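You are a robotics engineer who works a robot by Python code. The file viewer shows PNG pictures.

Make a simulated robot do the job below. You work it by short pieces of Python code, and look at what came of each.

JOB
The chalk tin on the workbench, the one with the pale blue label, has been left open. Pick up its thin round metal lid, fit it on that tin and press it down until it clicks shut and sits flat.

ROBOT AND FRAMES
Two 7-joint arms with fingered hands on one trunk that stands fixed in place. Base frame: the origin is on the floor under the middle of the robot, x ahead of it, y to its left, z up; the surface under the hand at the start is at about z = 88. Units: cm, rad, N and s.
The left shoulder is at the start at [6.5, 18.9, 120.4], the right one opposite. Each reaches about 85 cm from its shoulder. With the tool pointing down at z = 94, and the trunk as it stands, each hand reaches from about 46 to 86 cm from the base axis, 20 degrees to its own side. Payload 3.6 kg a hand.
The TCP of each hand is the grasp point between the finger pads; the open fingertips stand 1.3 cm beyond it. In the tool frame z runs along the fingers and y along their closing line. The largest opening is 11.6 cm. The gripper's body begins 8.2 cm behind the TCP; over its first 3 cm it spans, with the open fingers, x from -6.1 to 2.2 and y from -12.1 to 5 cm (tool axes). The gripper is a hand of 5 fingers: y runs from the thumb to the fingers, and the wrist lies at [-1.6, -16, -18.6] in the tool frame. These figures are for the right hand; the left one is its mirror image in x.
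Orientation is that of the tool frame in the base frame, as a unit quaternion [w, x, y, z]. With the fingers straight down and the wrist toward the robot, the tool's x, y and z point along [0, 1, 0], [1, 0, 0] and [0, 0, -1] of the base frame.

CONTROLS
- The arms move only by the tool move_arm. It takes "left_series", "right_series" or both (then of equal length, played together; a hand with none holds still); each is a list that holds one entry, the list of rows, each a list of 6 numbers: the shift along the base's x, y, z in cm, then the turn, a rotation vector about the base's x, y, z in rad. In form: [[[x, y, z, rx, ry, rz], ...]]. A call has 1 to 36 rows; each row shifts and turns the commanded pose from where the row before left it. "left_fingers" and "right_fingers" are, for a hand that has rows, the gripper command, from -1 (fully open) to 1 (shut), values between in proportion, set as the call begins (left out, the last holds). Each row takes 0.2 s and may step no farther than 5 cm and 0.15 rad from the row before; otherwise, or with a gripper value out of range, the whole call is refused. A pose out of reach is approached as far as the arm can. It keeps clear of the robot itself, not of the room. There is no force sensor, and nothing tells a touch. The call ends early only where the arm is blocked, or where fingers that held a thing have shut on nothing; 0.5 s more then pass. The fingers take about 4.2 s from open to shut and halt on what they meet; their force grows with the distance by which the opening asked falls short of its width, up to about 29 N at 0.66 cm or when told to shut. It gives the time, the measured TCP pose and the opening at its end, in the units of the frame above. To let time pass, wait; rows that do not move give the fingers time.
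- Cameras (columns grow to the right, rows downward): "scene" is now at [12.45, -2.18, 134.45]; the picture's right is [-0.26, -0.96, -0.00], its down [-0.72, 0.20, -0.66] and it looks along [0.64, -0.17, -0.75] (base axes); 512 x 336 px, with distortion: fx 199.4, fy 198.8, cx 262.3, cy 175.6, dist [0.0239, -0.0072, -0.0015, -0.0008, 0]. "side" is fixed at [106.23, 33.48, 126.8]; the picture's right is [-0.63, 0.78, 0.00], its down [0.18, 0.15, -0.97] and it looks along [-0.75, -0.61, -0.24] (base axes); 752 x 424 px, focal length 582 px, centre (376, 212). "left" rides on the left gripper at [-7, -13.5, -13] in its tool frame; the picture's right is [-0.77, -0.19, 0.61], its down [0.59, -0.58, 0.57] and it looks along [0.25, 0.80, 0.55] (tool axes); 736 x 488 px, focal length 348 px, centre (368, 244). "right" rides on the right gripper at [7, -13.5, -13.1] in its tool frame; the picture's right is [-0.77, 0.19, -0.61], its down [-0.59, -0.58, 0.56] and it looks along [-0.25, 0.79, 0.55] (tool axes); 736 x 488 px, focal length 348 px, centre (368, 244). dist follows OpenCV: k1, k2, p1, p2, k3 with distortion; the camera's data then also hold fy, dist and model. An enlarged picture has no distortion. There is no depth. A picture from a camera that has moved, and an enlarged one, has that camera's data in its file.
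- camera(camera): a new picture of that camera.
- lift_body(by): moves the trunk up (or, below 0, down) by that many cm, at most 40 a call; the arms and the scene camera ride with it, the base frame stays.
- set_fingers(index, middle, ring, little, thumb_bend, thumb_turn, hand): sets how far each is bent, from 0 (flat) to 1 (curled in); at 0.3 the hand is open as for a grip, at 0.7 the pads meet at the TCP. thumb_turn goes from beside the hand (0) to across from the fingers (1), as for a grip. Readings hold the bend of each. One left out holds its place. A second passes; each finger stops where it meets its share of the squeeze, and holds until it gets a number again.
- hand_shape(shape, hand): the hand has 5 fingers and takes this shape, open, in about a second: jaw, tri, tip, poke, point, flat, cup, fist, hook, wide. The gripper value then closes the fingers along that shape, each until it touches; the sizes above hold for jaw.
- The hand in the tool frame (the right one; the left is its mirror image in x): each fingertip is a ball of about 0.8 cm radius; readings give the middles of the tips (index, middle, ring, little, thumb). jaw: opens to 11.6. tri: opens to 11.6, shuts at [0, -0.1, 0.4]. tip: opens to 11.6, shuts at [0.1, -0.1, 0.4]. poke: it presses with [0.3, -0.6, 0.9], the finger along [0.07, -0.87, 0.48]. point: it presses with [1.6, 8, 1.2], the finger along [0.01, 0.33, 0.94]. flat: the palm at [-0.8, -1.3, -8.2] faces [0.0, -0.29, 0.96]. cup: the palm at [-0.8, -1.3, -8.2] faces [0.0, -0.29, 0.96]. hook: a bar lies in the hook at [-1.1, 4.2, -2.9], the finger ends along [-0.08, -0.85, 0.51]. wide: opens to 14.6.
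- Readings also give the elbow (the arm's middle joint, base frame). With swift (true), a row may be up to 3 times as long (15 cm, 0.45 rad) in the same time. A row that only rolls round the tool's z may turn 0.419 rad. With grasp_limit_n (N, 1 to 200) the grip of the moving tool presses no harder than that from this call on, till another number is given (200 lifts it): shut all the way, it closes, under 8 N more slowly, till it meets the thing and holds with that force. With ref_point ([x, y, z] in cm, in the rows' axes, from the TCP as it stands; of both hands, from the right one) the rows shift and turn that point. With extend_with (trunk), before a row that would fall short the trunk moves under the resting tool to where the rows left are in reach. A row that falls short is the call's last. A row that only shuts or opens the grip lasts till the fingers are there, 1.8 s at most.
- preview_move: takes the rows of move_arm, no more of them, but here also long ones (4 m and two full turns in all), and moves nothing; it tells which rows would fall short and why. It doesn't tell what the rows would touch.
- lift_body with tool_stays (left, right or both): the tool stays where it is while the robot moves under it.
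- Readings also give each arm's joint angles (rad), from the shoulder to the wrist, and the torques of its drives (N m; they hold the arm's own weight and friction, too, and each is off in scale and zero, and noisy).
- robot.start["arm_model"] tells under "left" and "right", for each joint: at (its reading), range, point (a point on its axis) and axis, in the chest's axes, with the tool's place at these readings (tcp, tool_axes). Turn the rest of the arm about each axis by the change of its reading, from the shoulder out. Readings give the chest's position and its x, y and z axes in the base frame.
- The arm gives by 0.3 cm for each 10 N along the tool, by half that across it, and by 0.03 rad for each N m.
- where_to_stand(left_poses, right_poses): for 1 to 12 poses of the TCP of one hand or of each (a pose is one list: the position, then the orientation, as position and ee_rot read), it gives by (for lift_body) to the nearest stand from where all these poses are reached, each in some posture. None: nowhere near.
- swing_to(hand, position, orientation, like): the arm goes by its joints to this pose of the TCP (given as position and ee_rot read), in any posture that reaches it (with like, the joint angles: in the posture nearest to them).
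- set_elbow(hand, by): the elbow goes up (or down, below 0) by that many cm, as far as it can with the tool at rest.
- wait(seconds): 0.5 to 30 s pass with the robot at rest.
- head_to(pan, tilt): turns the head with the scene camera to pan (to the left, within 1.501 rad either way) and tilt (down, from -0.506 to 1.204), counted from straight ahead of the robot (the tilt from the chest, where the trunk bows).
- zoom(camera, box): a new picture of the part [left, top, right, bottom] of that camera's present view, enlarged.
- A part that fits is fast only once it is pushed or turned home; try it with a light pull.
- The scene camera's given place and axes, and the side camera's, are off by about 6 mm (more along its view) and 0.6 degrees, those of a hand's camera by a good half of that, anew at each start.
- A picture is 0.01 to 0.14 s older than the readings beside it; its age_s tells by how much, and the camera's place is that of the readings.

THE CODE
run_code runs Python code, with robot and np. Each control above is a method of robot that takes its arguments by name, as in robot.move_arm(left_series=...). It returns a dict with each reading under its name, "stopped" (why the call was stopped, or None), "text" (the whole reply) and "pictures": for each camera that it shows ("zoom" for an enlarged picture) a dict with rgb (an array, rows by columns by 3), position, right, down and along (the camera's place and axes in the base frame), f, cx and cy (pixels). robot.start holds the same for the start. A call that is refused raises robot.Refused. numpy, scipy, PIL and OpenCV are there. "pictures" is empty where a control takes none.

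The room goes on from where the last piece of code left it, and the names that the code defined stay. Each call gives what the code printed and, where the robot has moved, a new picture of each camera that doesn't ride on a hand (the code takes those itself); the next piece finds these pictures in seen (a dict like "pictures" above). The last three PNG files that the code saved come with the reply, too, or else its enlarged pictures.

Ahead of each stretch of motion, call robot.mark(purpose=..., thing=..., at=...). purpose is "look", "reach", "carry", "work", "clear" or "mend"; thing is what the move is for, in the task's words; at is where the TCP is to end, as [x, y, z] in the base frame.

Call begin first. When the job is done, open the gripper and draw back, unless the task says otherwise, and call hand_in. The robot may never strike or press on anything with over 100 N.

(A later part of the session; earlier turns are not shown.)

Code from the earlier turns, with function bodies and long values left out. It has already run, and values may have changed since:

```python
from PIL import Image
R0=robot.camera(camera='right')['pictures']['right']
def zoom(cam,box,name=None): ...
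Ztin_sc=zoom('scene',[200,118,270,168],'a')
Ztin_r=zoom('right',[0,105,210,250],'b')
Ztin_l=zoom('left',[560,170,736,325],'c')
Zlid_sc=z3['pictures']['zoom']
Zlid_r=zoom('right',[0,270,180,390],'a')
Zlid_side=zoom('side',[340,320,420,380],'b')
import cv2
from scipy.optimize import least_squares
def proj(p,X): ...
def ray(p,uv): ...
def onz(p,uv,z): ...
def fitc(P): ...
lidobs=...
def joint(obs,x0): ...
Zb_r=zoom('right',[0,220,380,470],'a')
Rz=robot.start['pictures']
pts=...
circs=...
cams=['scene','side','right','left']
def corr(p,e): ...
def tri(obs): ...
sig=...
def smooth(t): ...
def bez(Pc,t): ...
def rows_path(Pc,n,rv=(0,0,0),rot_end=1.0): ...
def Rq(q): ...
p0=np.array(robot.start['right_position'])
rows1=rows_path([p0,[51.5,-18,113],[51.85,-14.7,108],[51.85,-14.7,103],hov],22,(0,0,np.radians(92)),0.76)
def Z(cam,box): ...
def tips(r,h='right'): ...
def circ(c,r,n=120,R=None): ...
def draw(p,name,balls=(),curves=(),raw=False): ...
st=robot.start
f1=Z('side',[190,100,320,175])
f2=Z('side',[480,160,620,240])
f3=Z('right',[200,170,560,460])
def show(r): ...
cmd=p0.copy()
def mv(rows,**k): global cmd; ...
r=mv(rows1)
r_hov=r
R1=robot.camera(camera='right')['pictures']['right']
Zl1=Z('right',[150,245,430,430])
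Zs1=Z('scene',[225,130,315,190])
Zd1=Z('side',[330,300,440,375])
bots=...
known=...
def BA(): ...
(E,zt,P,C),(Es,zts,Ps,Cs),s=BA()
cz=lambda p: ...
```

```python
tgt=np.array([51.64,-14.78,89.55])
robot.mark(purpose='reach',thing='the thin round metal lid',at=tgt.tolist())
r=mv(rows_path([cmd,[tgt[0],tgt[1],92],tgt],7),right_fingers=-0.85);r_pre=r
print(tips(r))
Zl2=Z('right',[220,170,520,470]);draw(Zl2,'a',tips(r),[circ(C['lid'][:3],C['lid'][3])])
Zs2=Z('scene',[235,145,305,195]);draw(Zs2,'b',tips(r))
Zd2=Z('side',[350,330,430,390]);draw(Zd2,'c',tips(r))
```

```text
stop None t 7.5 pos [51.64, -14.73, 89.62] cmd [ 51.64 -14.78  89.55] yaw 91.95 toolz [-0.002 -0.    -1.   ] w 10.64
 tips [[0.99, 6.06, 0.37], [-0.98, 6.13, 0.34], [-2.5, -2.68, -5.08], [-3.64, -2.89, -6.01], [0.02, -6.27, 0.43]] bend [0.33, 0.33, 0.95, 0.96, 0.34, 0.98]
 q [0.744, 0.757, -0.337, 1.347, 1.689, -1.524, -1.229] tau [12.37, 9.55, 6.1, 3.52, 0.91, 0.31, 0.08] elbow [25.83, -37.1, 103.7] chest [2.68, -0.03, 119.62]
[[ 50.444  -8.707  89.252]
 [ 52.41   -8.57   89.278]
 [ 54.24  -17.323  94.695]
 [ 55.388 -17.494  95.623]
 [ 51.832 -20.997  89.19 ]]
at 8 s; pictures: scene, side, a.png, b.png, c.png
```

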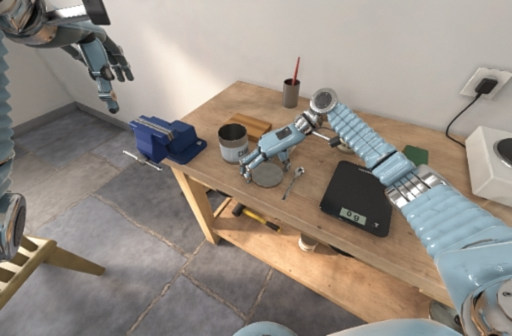

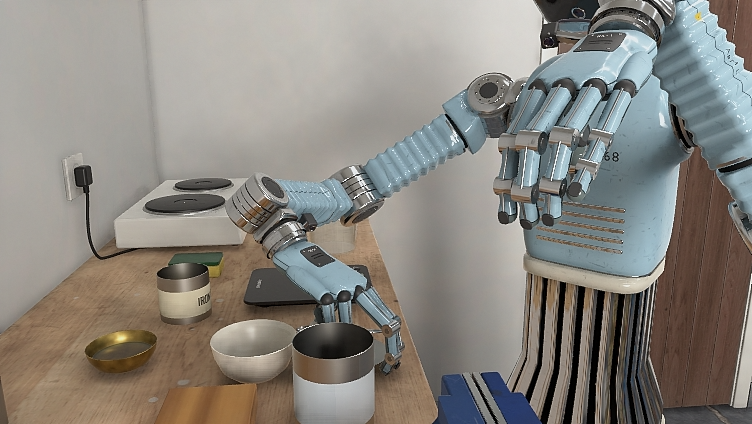

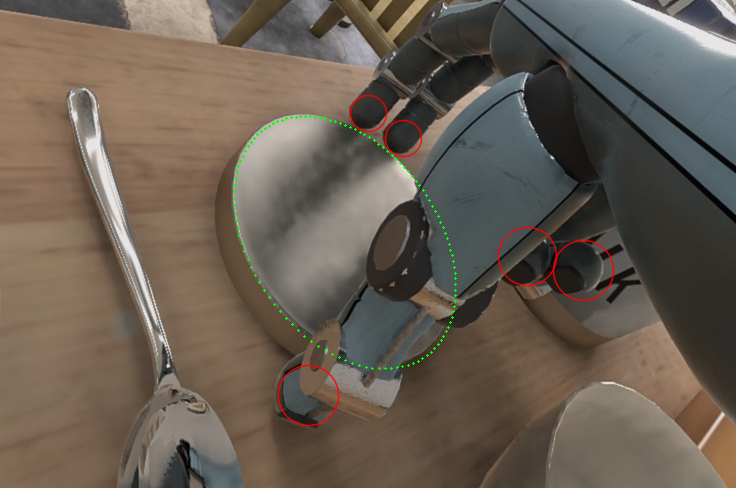

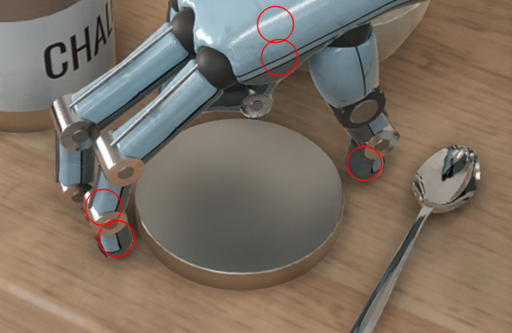

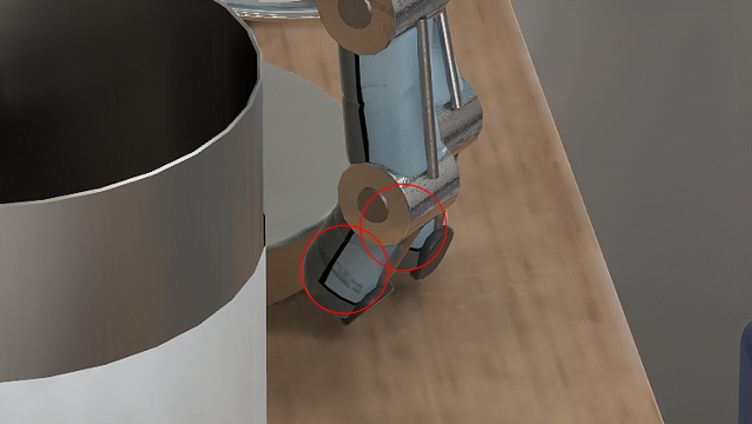

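```python
robot.mark(purpose='reach',thing='the thin round metal lid',at=[51.62,-14.8,89.2])
r=mv([[-0.01,-0.01,-0.2,0,0,0],[-0.01,-0.01,-0.17,0,0,0]]);print(tips(r))
r=mv([[0]*6],right_fingers=1,grasp_limit_n=15);r_gr=r;print(tips(r))
Zl3=Z('right',[220,170,520,470]);draw(Zl3,'a',tips(r),[circ(C['lid'][:3],C['lid'][3])])
Zs3=Z('scene',[235,145,305,195]);draw(Zs3,'b',tips(r),[circ(C['lid'][:3],C['lid'][3])])
Zd3=Z('side',[350,330,430,390]);draw(Zd3,'c',tips(r),[circ(C['lid'][:3],C['lid'][3])])
```

```text
stop None t 8.3 pos [51.51, -14.74, 89.34] cmd [ 51.62 -14.8   89.18] yaw 91.95 toolz [-0.     0.002 -1.   ] w 10.63
 tips [[0.99, 6.06, 0.37], [-0.98, 6.13, 0.34], [-2.5, -2.68, -5.08], [-3.64, -2.89, -6.01], [0.02, -6.27, 0.43]] bend [0.33, 0.33, 0.95, 0.96, 0.34, 0.98]
 q [0.738, 0.756, -0.337, 1.344, 1.689, -1.52, -1.236] tau [11.95, 9.18, 5.75, 2.76, 0.73, 0.27, -0.01] elbow [25.89, -37.06, 103.71] chest [2.66, -0.03, 119.63]
[[ 50.315  -8.716  88.982]
 [ 52.281  -8.58   89.012]
 [ 54.1   -17.344  94.415]
 [ 55.246 -17.517  95.344]
 [ 51.703 -21.006  88.897]]
stop None t 9.8 pos [51.62, -14.86, 89.63] cmd [ 51.62 -14.8   89.18] yaw 91.83 toolz [ 0.002 -0.006 -1.   ] w 9.34
 tips [[1.06, 5.17, 0.54], [-0.93, 5.34, 0.56], [-2.52, -2.82, -5.77], [-3.64, -2.83, -6.55], [-0.01, -5.68, 0.5]] bend [0.4, 0.39, 0.98, 0.99, 0.37, 0.99]
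 q [0.742, 0.759, -0.339, 1.347, 1.684, -1.522, -1.227] tau [11.04, 9.54, 4.79, 2.72, 0.55, 0.35, -0.08] elbow [25.84, -36.93, 103.73] chest [2.63, -0.03, 119.63]
[[ 50.396  -9.73   89.057]
 [ 52.38   -9.496  89.04 ]
 [ 54.217 -17.563  95.422]
 [ 55.335 -17.533  96.204]
 [ 51.813 -20.54   89.164]]
at 10 s; pictures: scene, side, a.png, b.png, c.png
```

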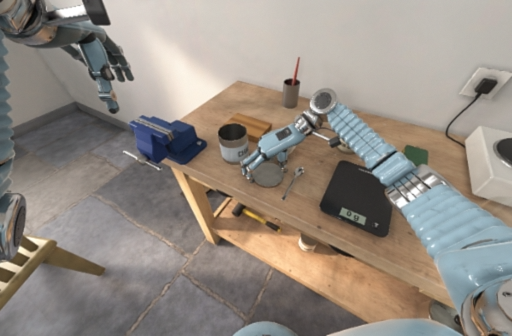

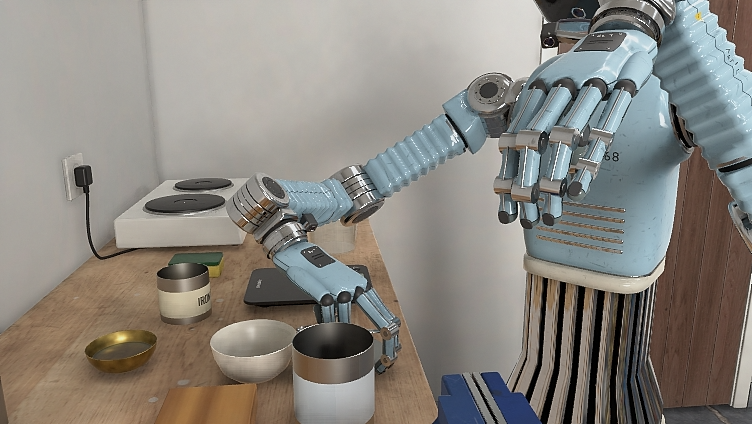

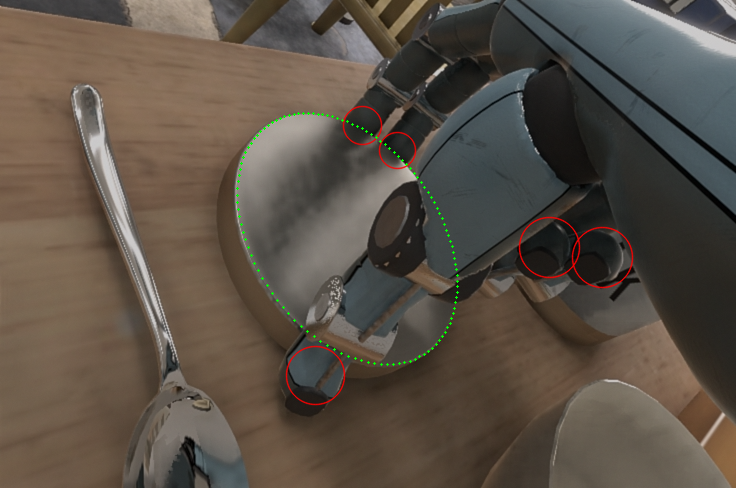

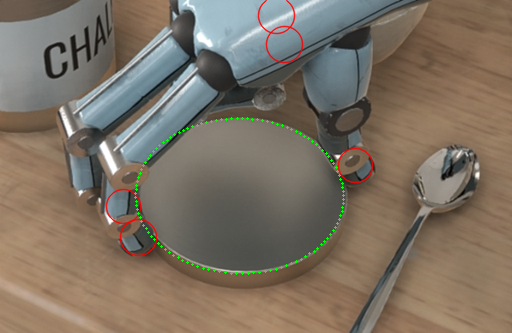

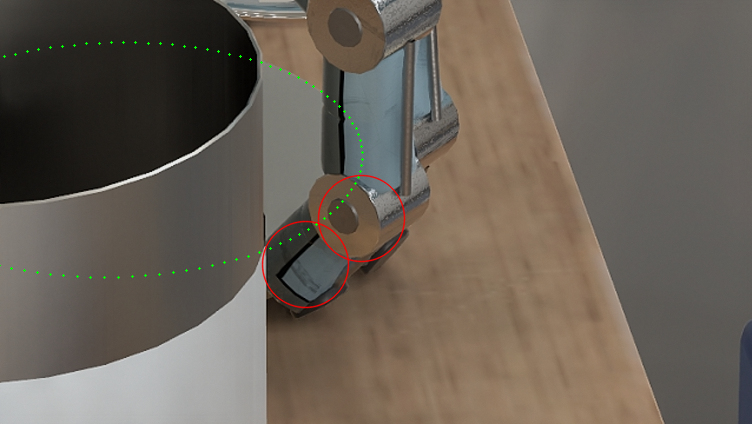

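```python
robot.mark(purpose='carry',thing='the thin round metal lid',at=[63.63,-7.08,100.3])
r=mv(rows_path([cmd,cmd+[0,0,3.0]],5));r_l=r;print(tips(r))
def toolT(r): return np.array(r['right_position']),Rq(r['right_ee_rot'])
pg,Rg=toolT(r_gr);lid_t=Rg.inv().apply(C['lid'][:3]-pg);lidR_t=Rg.inv()
def lidcurves(r):
    p,R=toolT(r);c=p+R.apply(lid_t);RR=R*lidR_t
    return [circ(c,4.79,R=RR),circ(c+RR.apply([0,0,-1.2]),4.79,R=RR)]
print(lid_t)
Zl4=Z('right',[220,170,520,470]);draw(Zl4,'a',(),lidcurves(r))
Zs4=Z('scene',[235,138,305,188]);draw(Zs4,'b',(),lidcurves(r))
Zd4=Z('side',[350,310,430,370]);draw(Zd4,'c',(),lidcurves(r))
```

```text
stop None t 11.3 pos [51.69, -14.8, 92.29] cmd [ 51.62 -14.8   92.18] yaw 91.95 toolz [ 0.002  0.    -1.   ] w 9.27
 tips [[1.0, 5.17, 0.53], [-1.0, 5.23, 0.5], [-2.56, -2.55, -6.53], [-3.77, -2.69, -7.21], [-0.01, -5.68, 0.5]] bend [0.4, 0.4, 1.0, 1.0, 0.37, 0.98]
 q [0.768, 0.78, -0.318, 1.382, 1.709, -1.552, -1.175] tau [13.3, 9.62, 6.08, 3.32, 0.95, 0.2, -0.04] elbow [26.59, -37.6, 104.69] chest [2.68, -0.03, 119.62]
[[ 50.516  -9.667  91.758]
 [ 52.513  -9.539  91.792]
 [ 54.322 -17.262  98.825]
 [ 55.535 -17.361  99.508]
 [ 51.894 -20.476  91.79 ]]
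[-0.002  0.04   0.378]
at 11 s; pictures: scene, side, a.png, b.png, c.png
```

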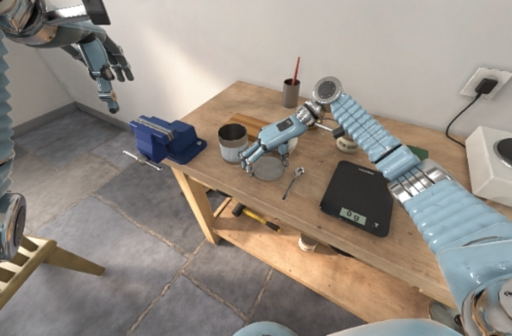

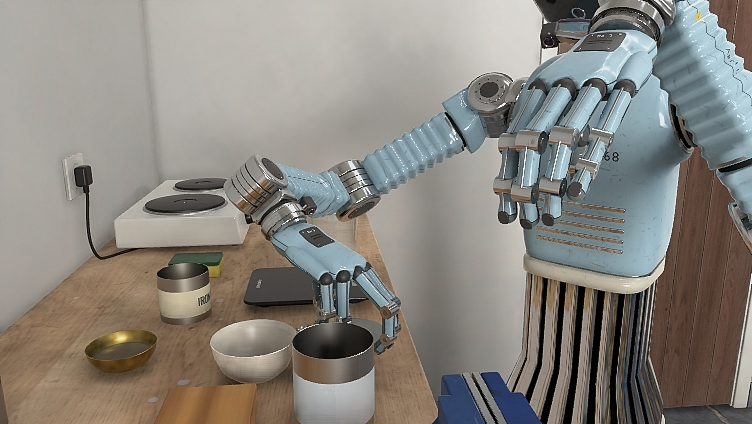

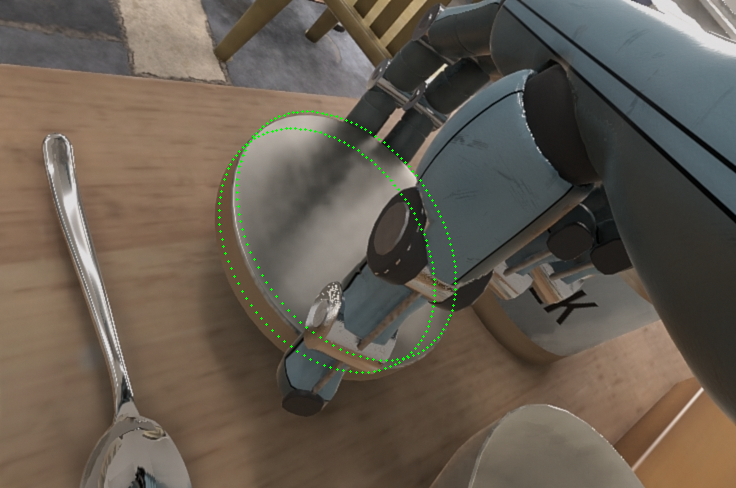

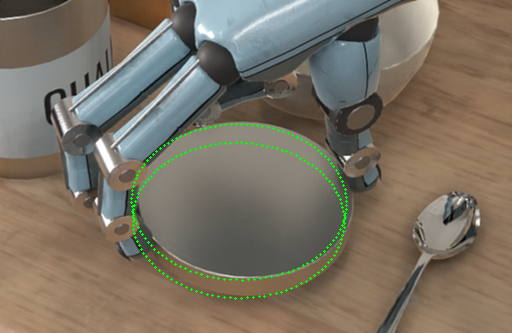

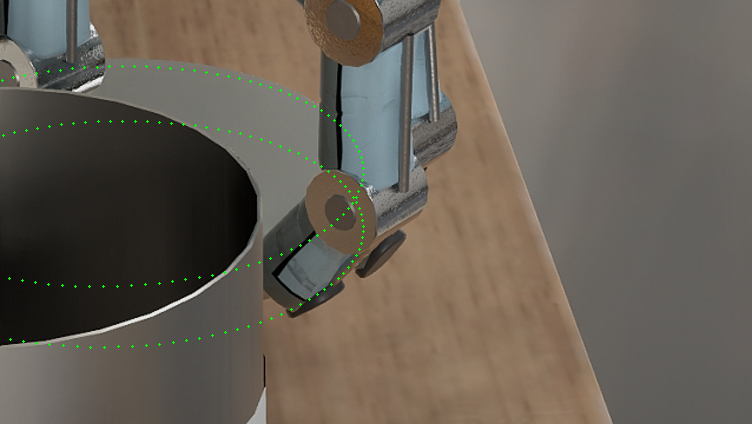

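```python
tgt=np.array([63.62,-6.95,100.5])
rows=rows_path([cmd,[51.7,-14.8,103.5],[56,-12,103.5],[63.6,-7,103],tgt],16)
X=cmd+np.cumsum(rows[:,:3],0)
cl=np.c_[np.hypot(X[:,0]-63.63,X[:,1]+7.08)-9.25,X[:,2]-1.6-98];print(cl.T)
assert (cl.max(1)>0.85).all()
robot.mark(purpose='carry',thing='the thin round metal lid',at=tgt.tolist())
r=mv(rows);r_t=r
tc=[circ(C['tin'][:3],C['tin'][3])]
Zl5=Z('right',[220,190,500,430]);draw(Zl5,'a')
u=proj(cz(Rz['scene']),[63.63,-7.08,98.5])[0]
Zs5=Z('scene',[u[0]-30,u[1]-20,u[0]+30,u[1]+20]);draw(Zs5,'b')
Zd5=Z('side',[270,298,396,370]);draw(Zd5,'c')
```

```text
[[ 5.02   4.96   4.748  4.267  3.42   2.159  0.513 -1.409 -3.432 -5.348 -6.963 -8.146 -8.86  -9.134 -9.125 -9.12 ]
 [-6.92  -5.596 -3.787 -1.845 -0.067  1.355  2.336  2.88   3.049  2.929  2.613  2.185  1.724  1.308  1.011  0.9  ]]
stop stopped in row 7 (right hand): the held thing left the tool; the commanded pose is now the measured one t 12.8 pos [54.14, -13.2, 101.16] cmd [ 63.62  -6.95 100.5 ] yaw 92.06 toolz [-0.002 -0.    -1.   ] w 7.18
 tips [[0.96, 3.76, 0.43], [-0.89, 3.76, 0.49], [-2.48, -2.53, -5.26], [-3.63, -2.88, -5.98], [0.03, -5.05, 0.48]] bend [0.49, 0.49, 0.95, 0.96, 0.41, 0.99]
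 q [0.976, 0.778, -0.312, 1.316, 1.745, -1.646, -1.051] tau [14.06, 10.06, 6.07, 2.85, 0.81, 0.44, 0.0] elbow [30.39, -36.05, 109.39] chest [2.68, -0.02, 119.62]
at 14 s; pictures: scene, side, a.png, b.png, c.png
```

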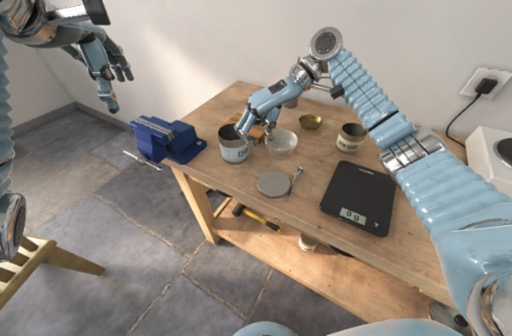

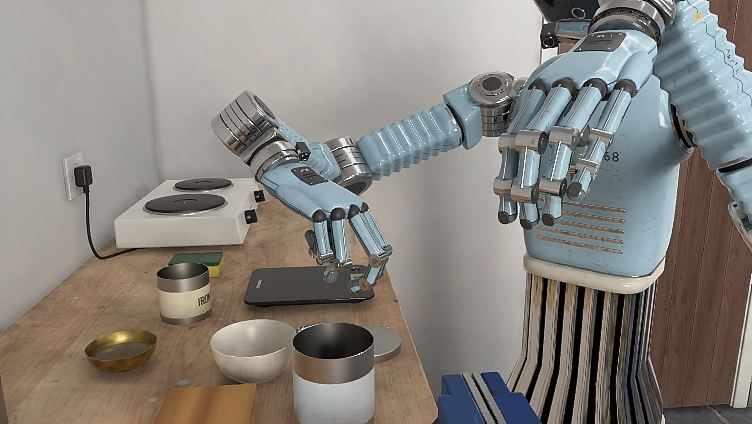

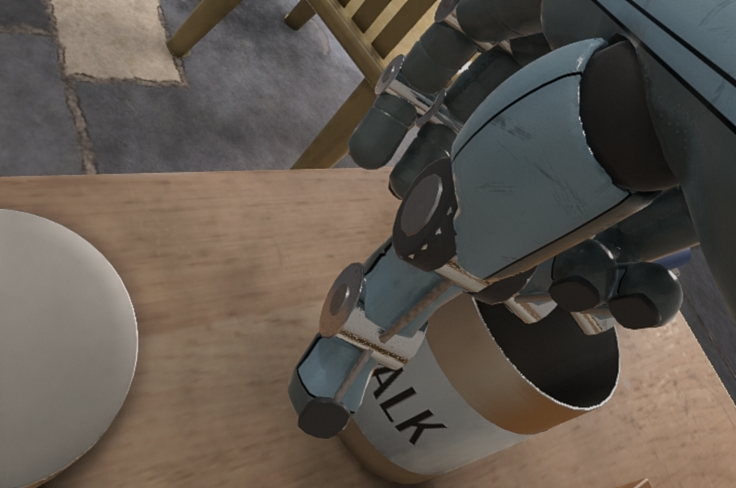

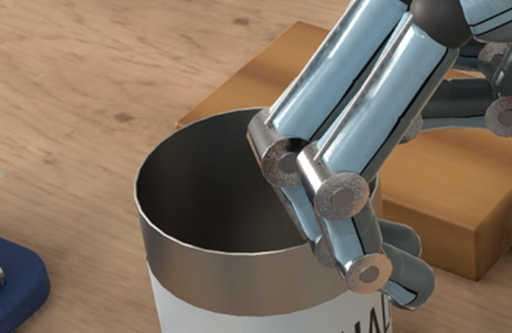

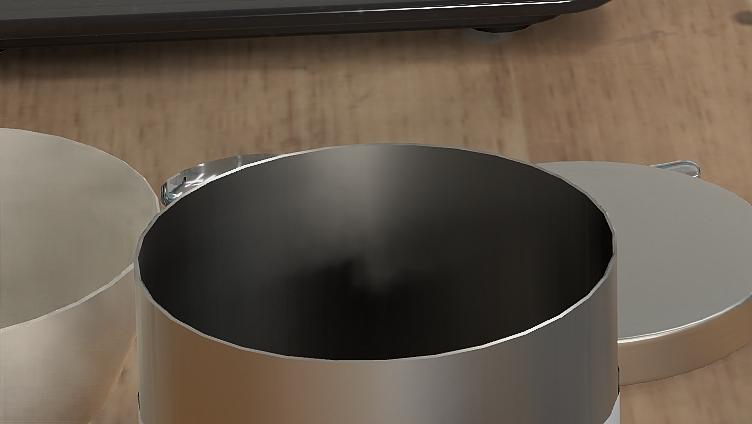

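```python
print(r['text'])
cmd=np.array(r['right_position'])
Zs6=Z('scene',[245,158,320,208]);draw(Zs6,'a')
Zl6=Z('right',[70,220,310,440]);draw(Zl6,'b')
Zd6=Z('side',[350,315,430,370]);draw(Zd6,'c')
```

```text
time_s: 12.8
left_position: [58.16, 14.34, 116.19]
left_ee_rot: [-0.001, 0.707, 0.708, 0.0]
left_gripper_width: 11.59
left_shape: jaw
left_bend: [0.3, 0.3, 0.3, 0.3, 0.3, 0.98]
left_fingertips: [[-0.94, 6.57, 0.48], [0.97, 6.6, 0.46], [2.76, 6.58, -0.08], [4.39, 6.55, -2.01], [0.01, -6.69, 0.38]]
left_joint angles: [1.134, 0.609, -0.162, 1.951, 0.565, -2.007, 0.623]
left_joint torques: [16.46, 6.45, 4.83, 2.17, -0.68, 1.15, 0.2]
left_elbow: [34.17, 30.76, 111.18]
right_position: [54.14, -13.2, 101.16]
right_ee_rot: [-0.001, -0.018, 1.0, 0.0]
right_gripper_width: 7.18
right_shape: tri
right_bend: [0.49, 0.49, 0.95, 0.96, 0.41, 0.99]
right_fingertips: [[0.96, 3.76, 0.43], [-0.89, 3.76, 0.49], [-2.48, -2.53, -5.26], [-3.63, -2.88, -5.98], [0.03, -5.05, 0.48]]
right_joint angles: [0.976, 0.778, -0.312, 1.316, 1.745, -1.646, -1.051]
right_joint torques: [14.06, 10.06, 6.07, 2.85, 0.81, 0.44, 0.0]
right_elbow: [30.39, -36.05, 109.39]
right joints allow a turn about the tool's z of: [1.92, -0.524]
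trunk travel left (down, up): [-38.9, 37.3]
chest position: [2.68, -0.02, 119.62]
chest axes: [[0.9962, 0.0001, -0.0868], [-0.0001, 1.0, 0.0], [0.0868, 0.0, 0.9962]]
head pan, tilt: [-0.267, 0.85]
stopped in row 7 (right hand): the held thing left the tool; the commanded pose is now the measured one
at 15 s; pictures: a.png, b.png, c.png
```

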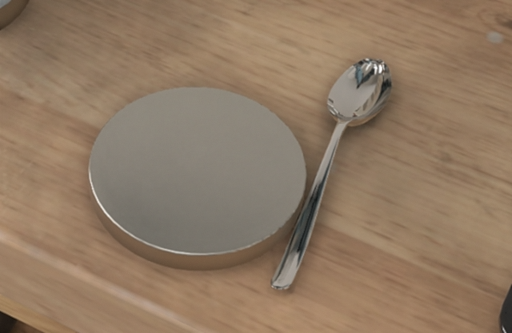

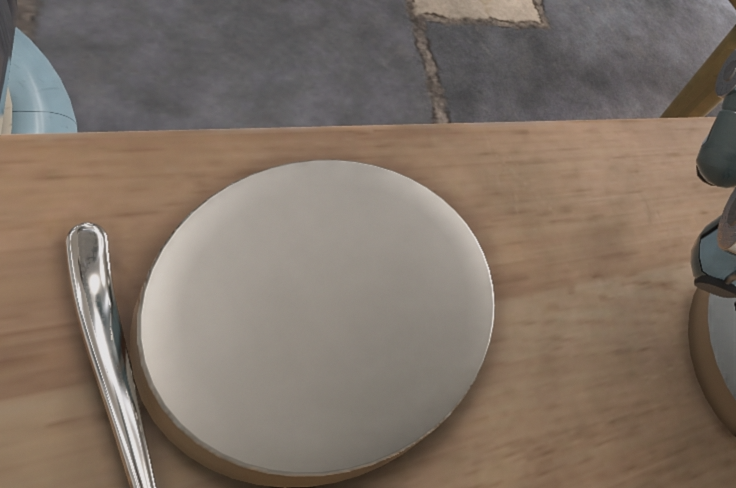

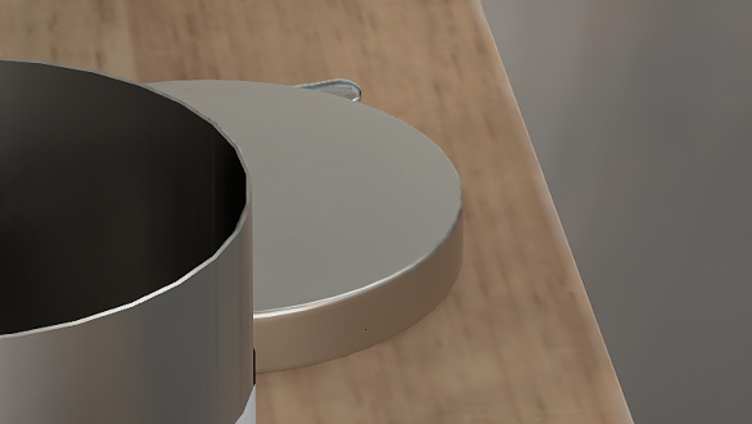

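```python
lid2=[(cz(Zs6),[(88,170),(103,128),(140,98),(195,87),(250,98),(290,130),(306,172),(292,213),(250,244),(200,253),(145,243),(103,210)]),
(cz(Zl6),[(137,325),(155,262),(210,197),(270,167),(325,160),(400,174),(460,218),(495,305),(470,385),(410,447),(350,473),(295,477),(220,456),(160,402)]),
(cz(Zd6),[(150,83),(220,79),(300,87),(380,110),(440,148),(462,195),(440,245),(380,283),(310,305),(256,313)])]
for p,u in lid2: print(np.array(fitc(onz(p,u,89.26))))
print(joint(lid2,[48,-15,89.3,4.8]))
print('bottom',np.array(fitc(onz(cz(Zd6),[(256,373),(320,362),(385,338),(440,300),(461,262)],zt))))
print('spoon',onz(cz(Zs6),[(280,289),(312,200),(342,124),(330,92),(345,68),(375,59)],zt+.5))
print('edge',onz(cz(Zl6),[(0,134),(700,117)],zt))
im=np.hstack([Zd2['rgb'][100:360,240:500],Zd3['rgb'][100:360,240:500],Zd4['rgb'][100:360,240:500]])
Image.fromarray(im).resize((1560,520),Image.LANCZOS).save('a.png')
im=np.hstack([Zl2['rgb'][260:440,240:420],Zl3['rgb'][260:440,240:420],Zl4['rgb'][260:440,240:420]])
Image.fromarray(np.clip(im*1.6,0,255).astype('uint8')).resize((1560,520),Image.LANCZOS).save('b.png')
im=np.hstack([Zs2['rgb'][80:240,280:440],Zs3['rgb'][80:240,280:440],Zs4['rgb'][80:240,280:440]])
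Image.fromarray(np.clip(im*1.3,0,255).astype('uint8')).resize((1560,520),Image.LANCZOS).save('c.png')
```

```text
[ 47.665 -15.501   4.786   0.033]
[ 47.693 -15.517   4.787   0.029]
[ 47.656 -15.557   4.825   0.018]
(array([ 47.669, -15.513,  89.276,   4.792]), np.float64(0.03451742545550661))
bottom [ 47.585 -15.809   4.978   0.01 ]
spoon [[ 40.938 -17.027  88.555]
 [ 44.976 -19.993  88.555]
 [ 48.767 -22.922  88.555]
 [ 50.795 -23.125  88.555]
 [ 52.062 -24.392  88.555]
 [ 52.228 -26.011  88.555]]
edge [[ 37.689 -15.957  88.055]
 [ 56.01    2.357  88.055]]
at 15 s; pictures: a.png, b.png, c.png
```

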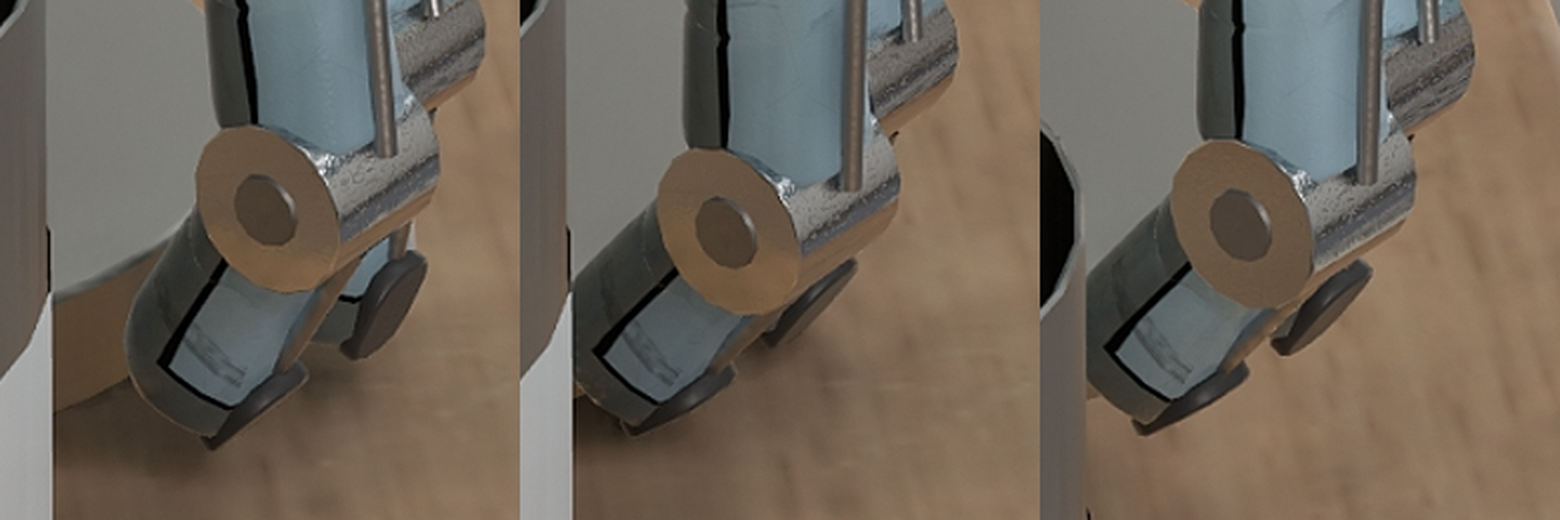

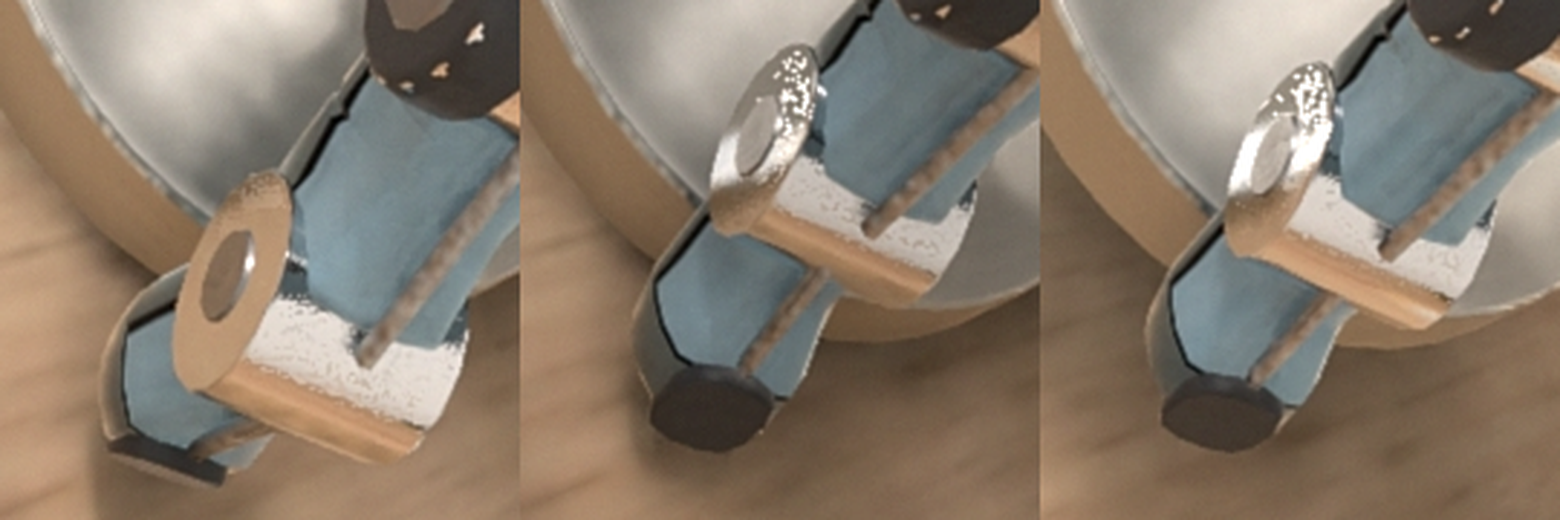

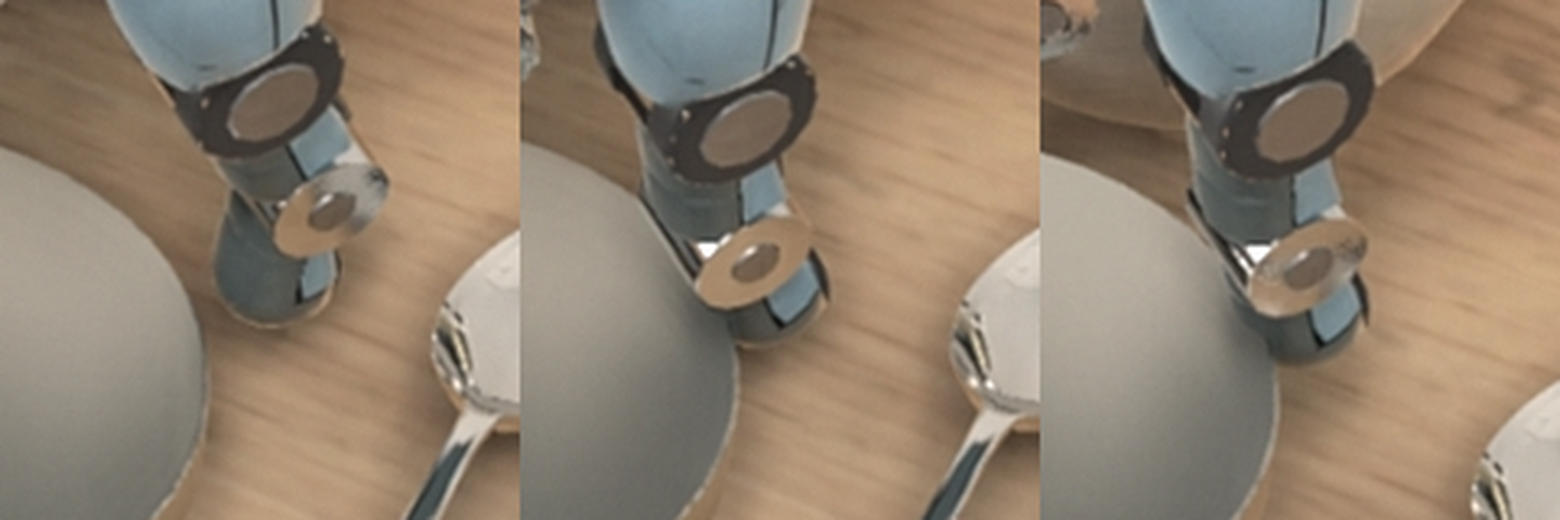

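```python
c=robot.camera(camera='right');print(c.keys(),c['text'])
Zl7=Z('right',[220,170,520,470]);draw(Zl7,'a',tips(r))
Zs7=Z('scene',[225,100,300,150]);draw(Zs7,'b',tips(r))
Zd7=Z('side',[280,215,420,300]);draw(Zd7,'c',tips(r))
```

```text
dict_keys(['stopped', 'text', 'taken', 'pictures']) taken
at 15 s; pictures: a.png, b.png, c.png
```

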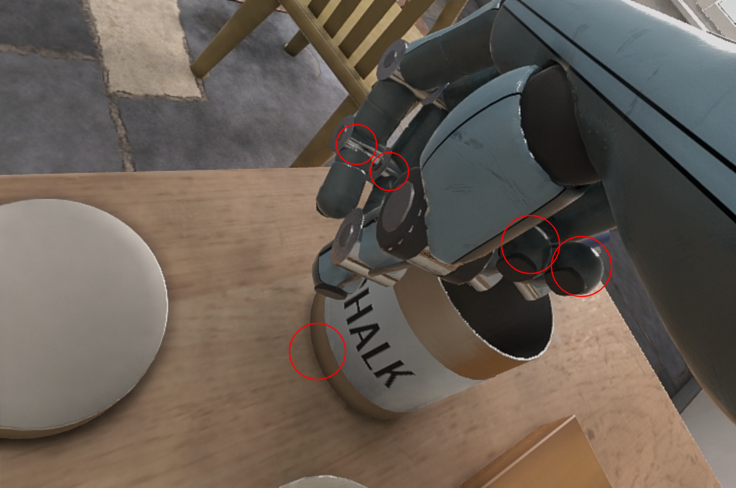

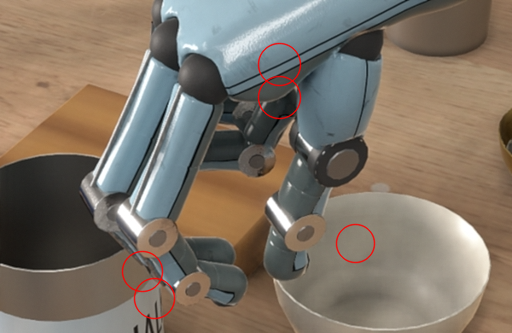

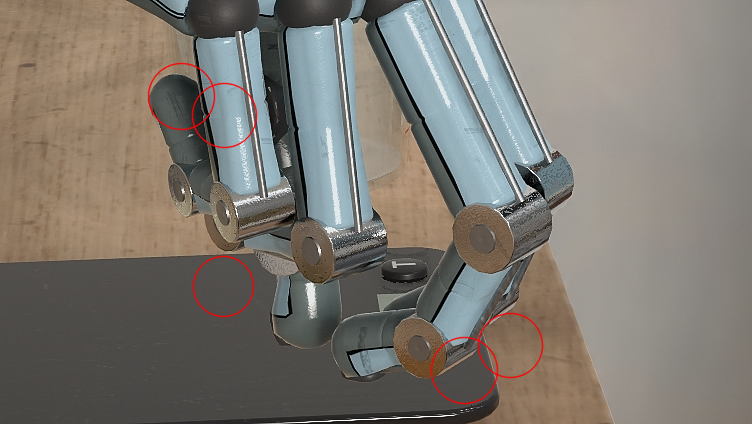

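```python
def intool(r,X): p,R=toolT(r);return R.inv().apply(X-p)
for rr,a,b,ip,mcp in [(r_pre,Zl2,Zs2,[(318.6,355.2),(382.5,144.6)],[(391,241),(368.3,111.7)]),(r_gr,Zl3,Zs3,[(321.7,308.5),(352.3,160.6)],[(392,220),(350.8,119.4)]),(r_l,Zl4,Zs4,[(320.3,314.3),(362.2,161.8)],[(391,227),(360.6,117.5)]),(r_t,Zl7,Zs7,[(347,236),(305,235)],[(397,210),(343,163)])]:
    print('IP',intool(rr,tri([(cz(a),ip[0]),(cz(b),ip[1])])),'MCP',intool(rr,tri([(cz(a),mcp[0]),(cz(b),mcp[1])])),'tip',rr['right_fingertips'][4])
def onx(rr,p,u,x):
    q=cz(p);pp,R=toolT(rr);o=R.inv().apply(q['position']-pp);d=R.inv().apply(ray(q,u)[0]);return o+d*(x-o[0])/d[0]
print('open',onx(r_hov,Zl1,(497,374),1.0),onx(r_hov,Zl1,(614,194),1.1))
print('closing',onx(r_t,Zl5,(339,298),1.0),onx(r_t,Zl5,(420,205),1.1))
print('index DIP 2',onx(r_pre,Zs2,(110,224),1.9),'PIP',onx(r_pre,Zs2,(124,173),2.0),'3',onx(r_gr,Zs3,(124,222),1.9),onx(r_gr,Zs3,(128,170),2.0),'4',onx(r_l,Zs4,(120,230),1.9),onx(r_l,Zs4,(122,176),2.0))
# lid pose in the hand after first lift
def edgefit(p,c,R,r,n=72,w=9):
    g=cv2.GaussianBlur(p['rgb'].astype(np.float32),(0,0),1.0)
    q=cz(p);U=proj(q,circ(c,r,n,R));U2=proj(q,circ(c,r+.1,n,R));N=U2-U;N/=np.linalg.norm(N,axis=1,keepdims=True)
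    return U,N
im=np.hstack([Zl3['rgb'][80:420,190:500],Zl4['rgb'][80:420,190:500]])
Image.fromarray(np.clip(im*1.5,0,255).astype('uint8')).resize((1550,850),Image.LANCZOS).save('a.png')
im=np.hstack([Zs3['rgb'][90:320,70:400],Zs4['rgb'][90:320,70:400]])
Image.fromarray(np.clip(im*1.3,0,255).astype('uint8')).resize((1650,575),Image.LANCZOS).save('b.png')
```

```text
IP [ 1.162 -6.514 -1.82 ] MCP [ 1.849 -5.231 -4.975] tip [0.02, -6.27, 0.43]
IP [ 1.169 -4.979 -1.223] MCP [ 1.764 -4.387 -4.66 ] tip [-0.01, -5.68, 0.5]
IP [ 1.126 -5.289 -1.289] MCP [ 1.677 -4.669 -4.648] tip [-0.01, -5.68, 0.5]
IP [ 1.072 -2.45  -1.313] MCP [ 1.462 -3.783 -4.516] tip [0.03, -5.05, 0.48]
open [ 1.    -6.326 -1.552] [ 1.1  -4.13 -3.9 ]
closing [ 1.    -3.415 -0.745] [ 1.1   -2.313 -3.558]
index DIP 2 [ 1.9    6.446 -1.749] PIP [ 2.     5.686 -4.833] 3 [ 1.9    5.933 -1.707] [ 2.     5.598 -5.014] 4 [ 1.9    5.938 -1.442] [ 2.     5.706 -4.687]
at 15 s; pictures: a.png, b.png
```

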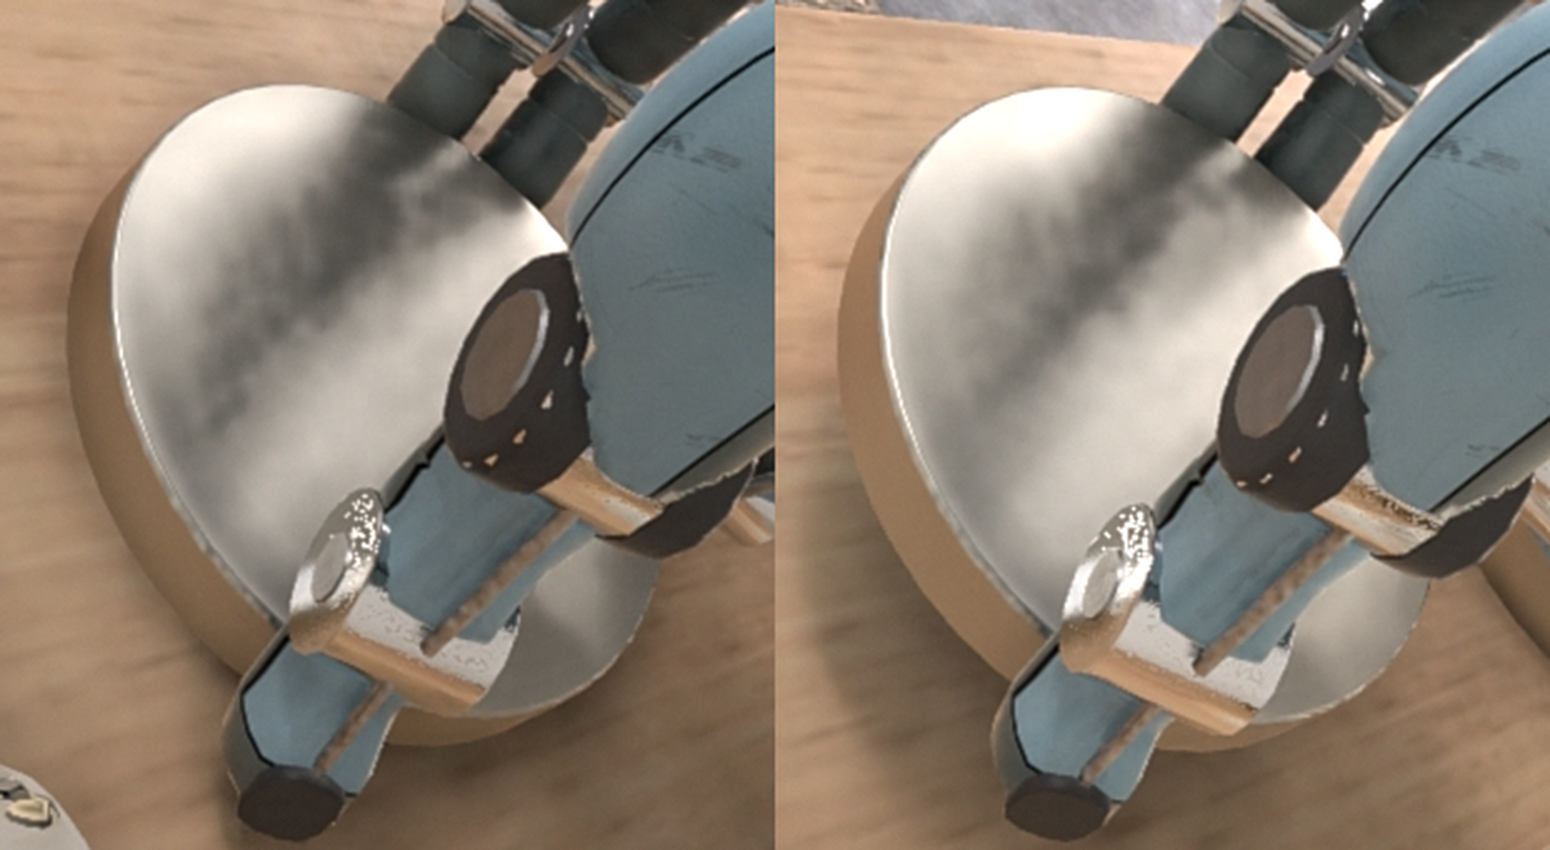

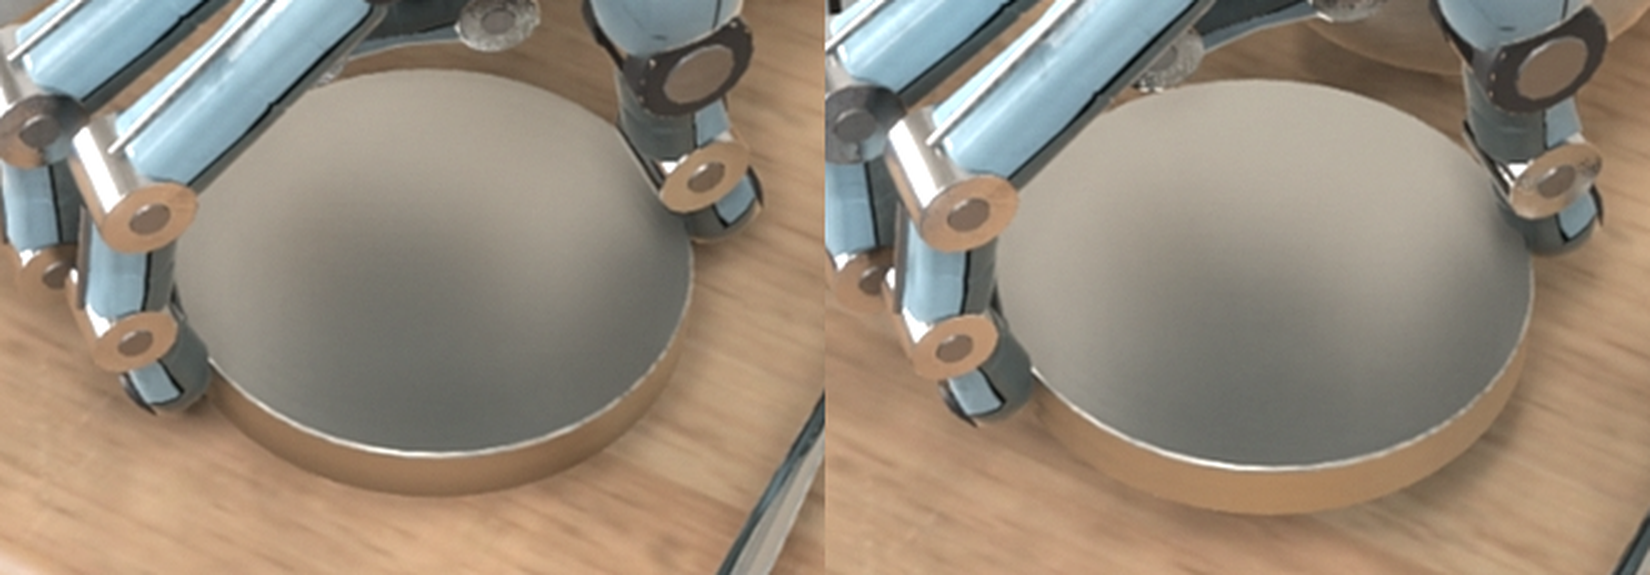

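```python
L2=np.array([47.67,-15.51,89.27])
for yaw in (120,128,135,-12):
    d=np.radians(yaw-92)
    rows=[list(L2+[0,0,4]-cmd)+[0,0,d],[0,0,-3.8,0,0,0],[0,0,12,0,0,0],[16,8.4,0,0,0,0],[0,0,-4,0,0,0]]
    print(yaw,robot.preview_move(right_series=[rows])['text'])
```

```text
120 right hand would fall short: row 4, 5 (row 4: the arm is stretched; short by 7.0 cm and 0.0 rad; no clear posture reaches the last pose from here; it does with the tool turned by [-0.14, -0.506, 0.0] rad about the base axes; with extend_with the robot looks for a place from which the rows are in reach)
right fingertips at the last pose, as now bent (base frame): [[62.6, -7.0, 96.9], [64.2, -6.2, 96.9], [67.2, -8.1, 102.5], [68.3, -7.8, 103.4], [64.7, -8.8, 96.9]]
128 right hand would fall short: row 4, 5 (row 4: joint 6 at its end (1 is at the shoulder); short by 8.9 cm and 0.0 rad; no clear posture reaches the last pose from here; with extend_with the robot looks for a place from which the rows are in reach)
right fingertips at the last pose, as now bent (base frame): [[62.6, -7.2, 96.9], [64.1, -6.1, 96.9], [67.3, -7.6, 102.5], [68.3, -7.2, 103.4], [64.9, -8.7, 96.9]]
135 right hand would fall short: row 4, 5 (row 4: joint 6 at its end (1 is at the shoulder); short by 10.7 cm and 0.0 rad; no clear posture reaches the last pose from here; with extend_with the robot looks for a place from which the rows are in reach)
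right fingertips at the last pose, as now bent (base frame): [[62.6, -7.3, 96.9], [64.0, -6.1, 96.9], [67.3, -7.2, 102.5], [68.3, -6.6, 103.4], [65.1, -8.5, 96.9]]
-12 every row is in reach
right fingertips at the last pose, as now bent (base frame): [[64.5, -6.3, 96.9], [64.0, -8.1, 96.9], [60.6, -9.0, 102.5], [60.1, -10.0, 103.4], [61.7, -6.7, 96.9]]
at 15 s; pictures: scene, side
```

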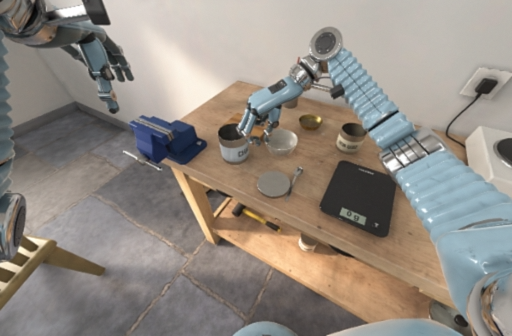

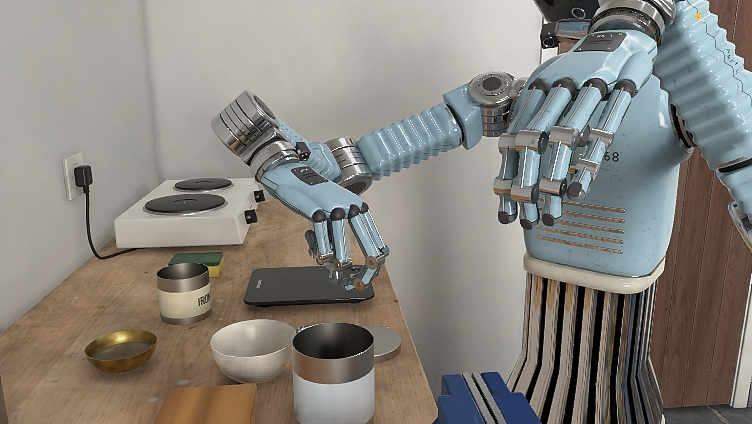

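```python
def mv(rows,**k):
    global cmd
    rows=np.array(rows,float)
    r=robot.move_arm(right_series=[rows.tolist()],**k)
    cmd=np.array(r['right_position']) if r['stopped'] else cmd+rows[:,:3].sum(0)
    show(r);return r
ty=np.array([np.cos(np.radians(122)),np.sin(np.radians(122)),0])
tgt=np.r_[L2[:2],93.0]+0.3*ty
robot.mark(purpose='mend',thing='the thin round metal lid',at=[47.6,-15.4,89.4])
r=mv(rows_path([cmd,[tgt[0]+1,tgt[1],99],tgt],17,(0,0,np.radians(30)),0.8),right_fingers=-0.63);r8=r
Zl8=Z('right',[220,170,520,470]);draw(Zl8,'a',tips(r),[circ(L2,4.79)])
Zs8=Z('scene',[240,145,315,205]);draw(Zs8,'b',tips(r),[circ(L2,4.79)])
Zd8=Z('side',[330,295,440,370]);draw(Zd8,'c',tips(r),[circ(L2,4.79)])
```

```text
stop None t 18.6 pos [47.64, -15.26, 92.85] cmd [ 47.511 -15.256  93.   ] yaw 121.94 toolz [ 0.001 -0.004 -1.   ] w 9.5
 tips [[0.86, 5.39, 0.51], [-0.92, 5.58, 0.51], [-2.45, -2.6, -5.13], [-3.63, -2.88, -5.98], [-0.02, -5.65, 0.38]] bend [0.38, 0.37, 0.95, 0.96, 0.38, 0.99]
 q [0.97, 0.819, -0.606, 1.223, 1.934, -1.789, -1.576] tau [13.39, 8.96, 6.38, 2.56, 0.92, -0.04, 0.06] elbow [29.85, -36.61, 109.21] chest [2.68, -0.03, 119.57]
at 19 s; pictures: scene, side, a.png, b.png, c.png
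```

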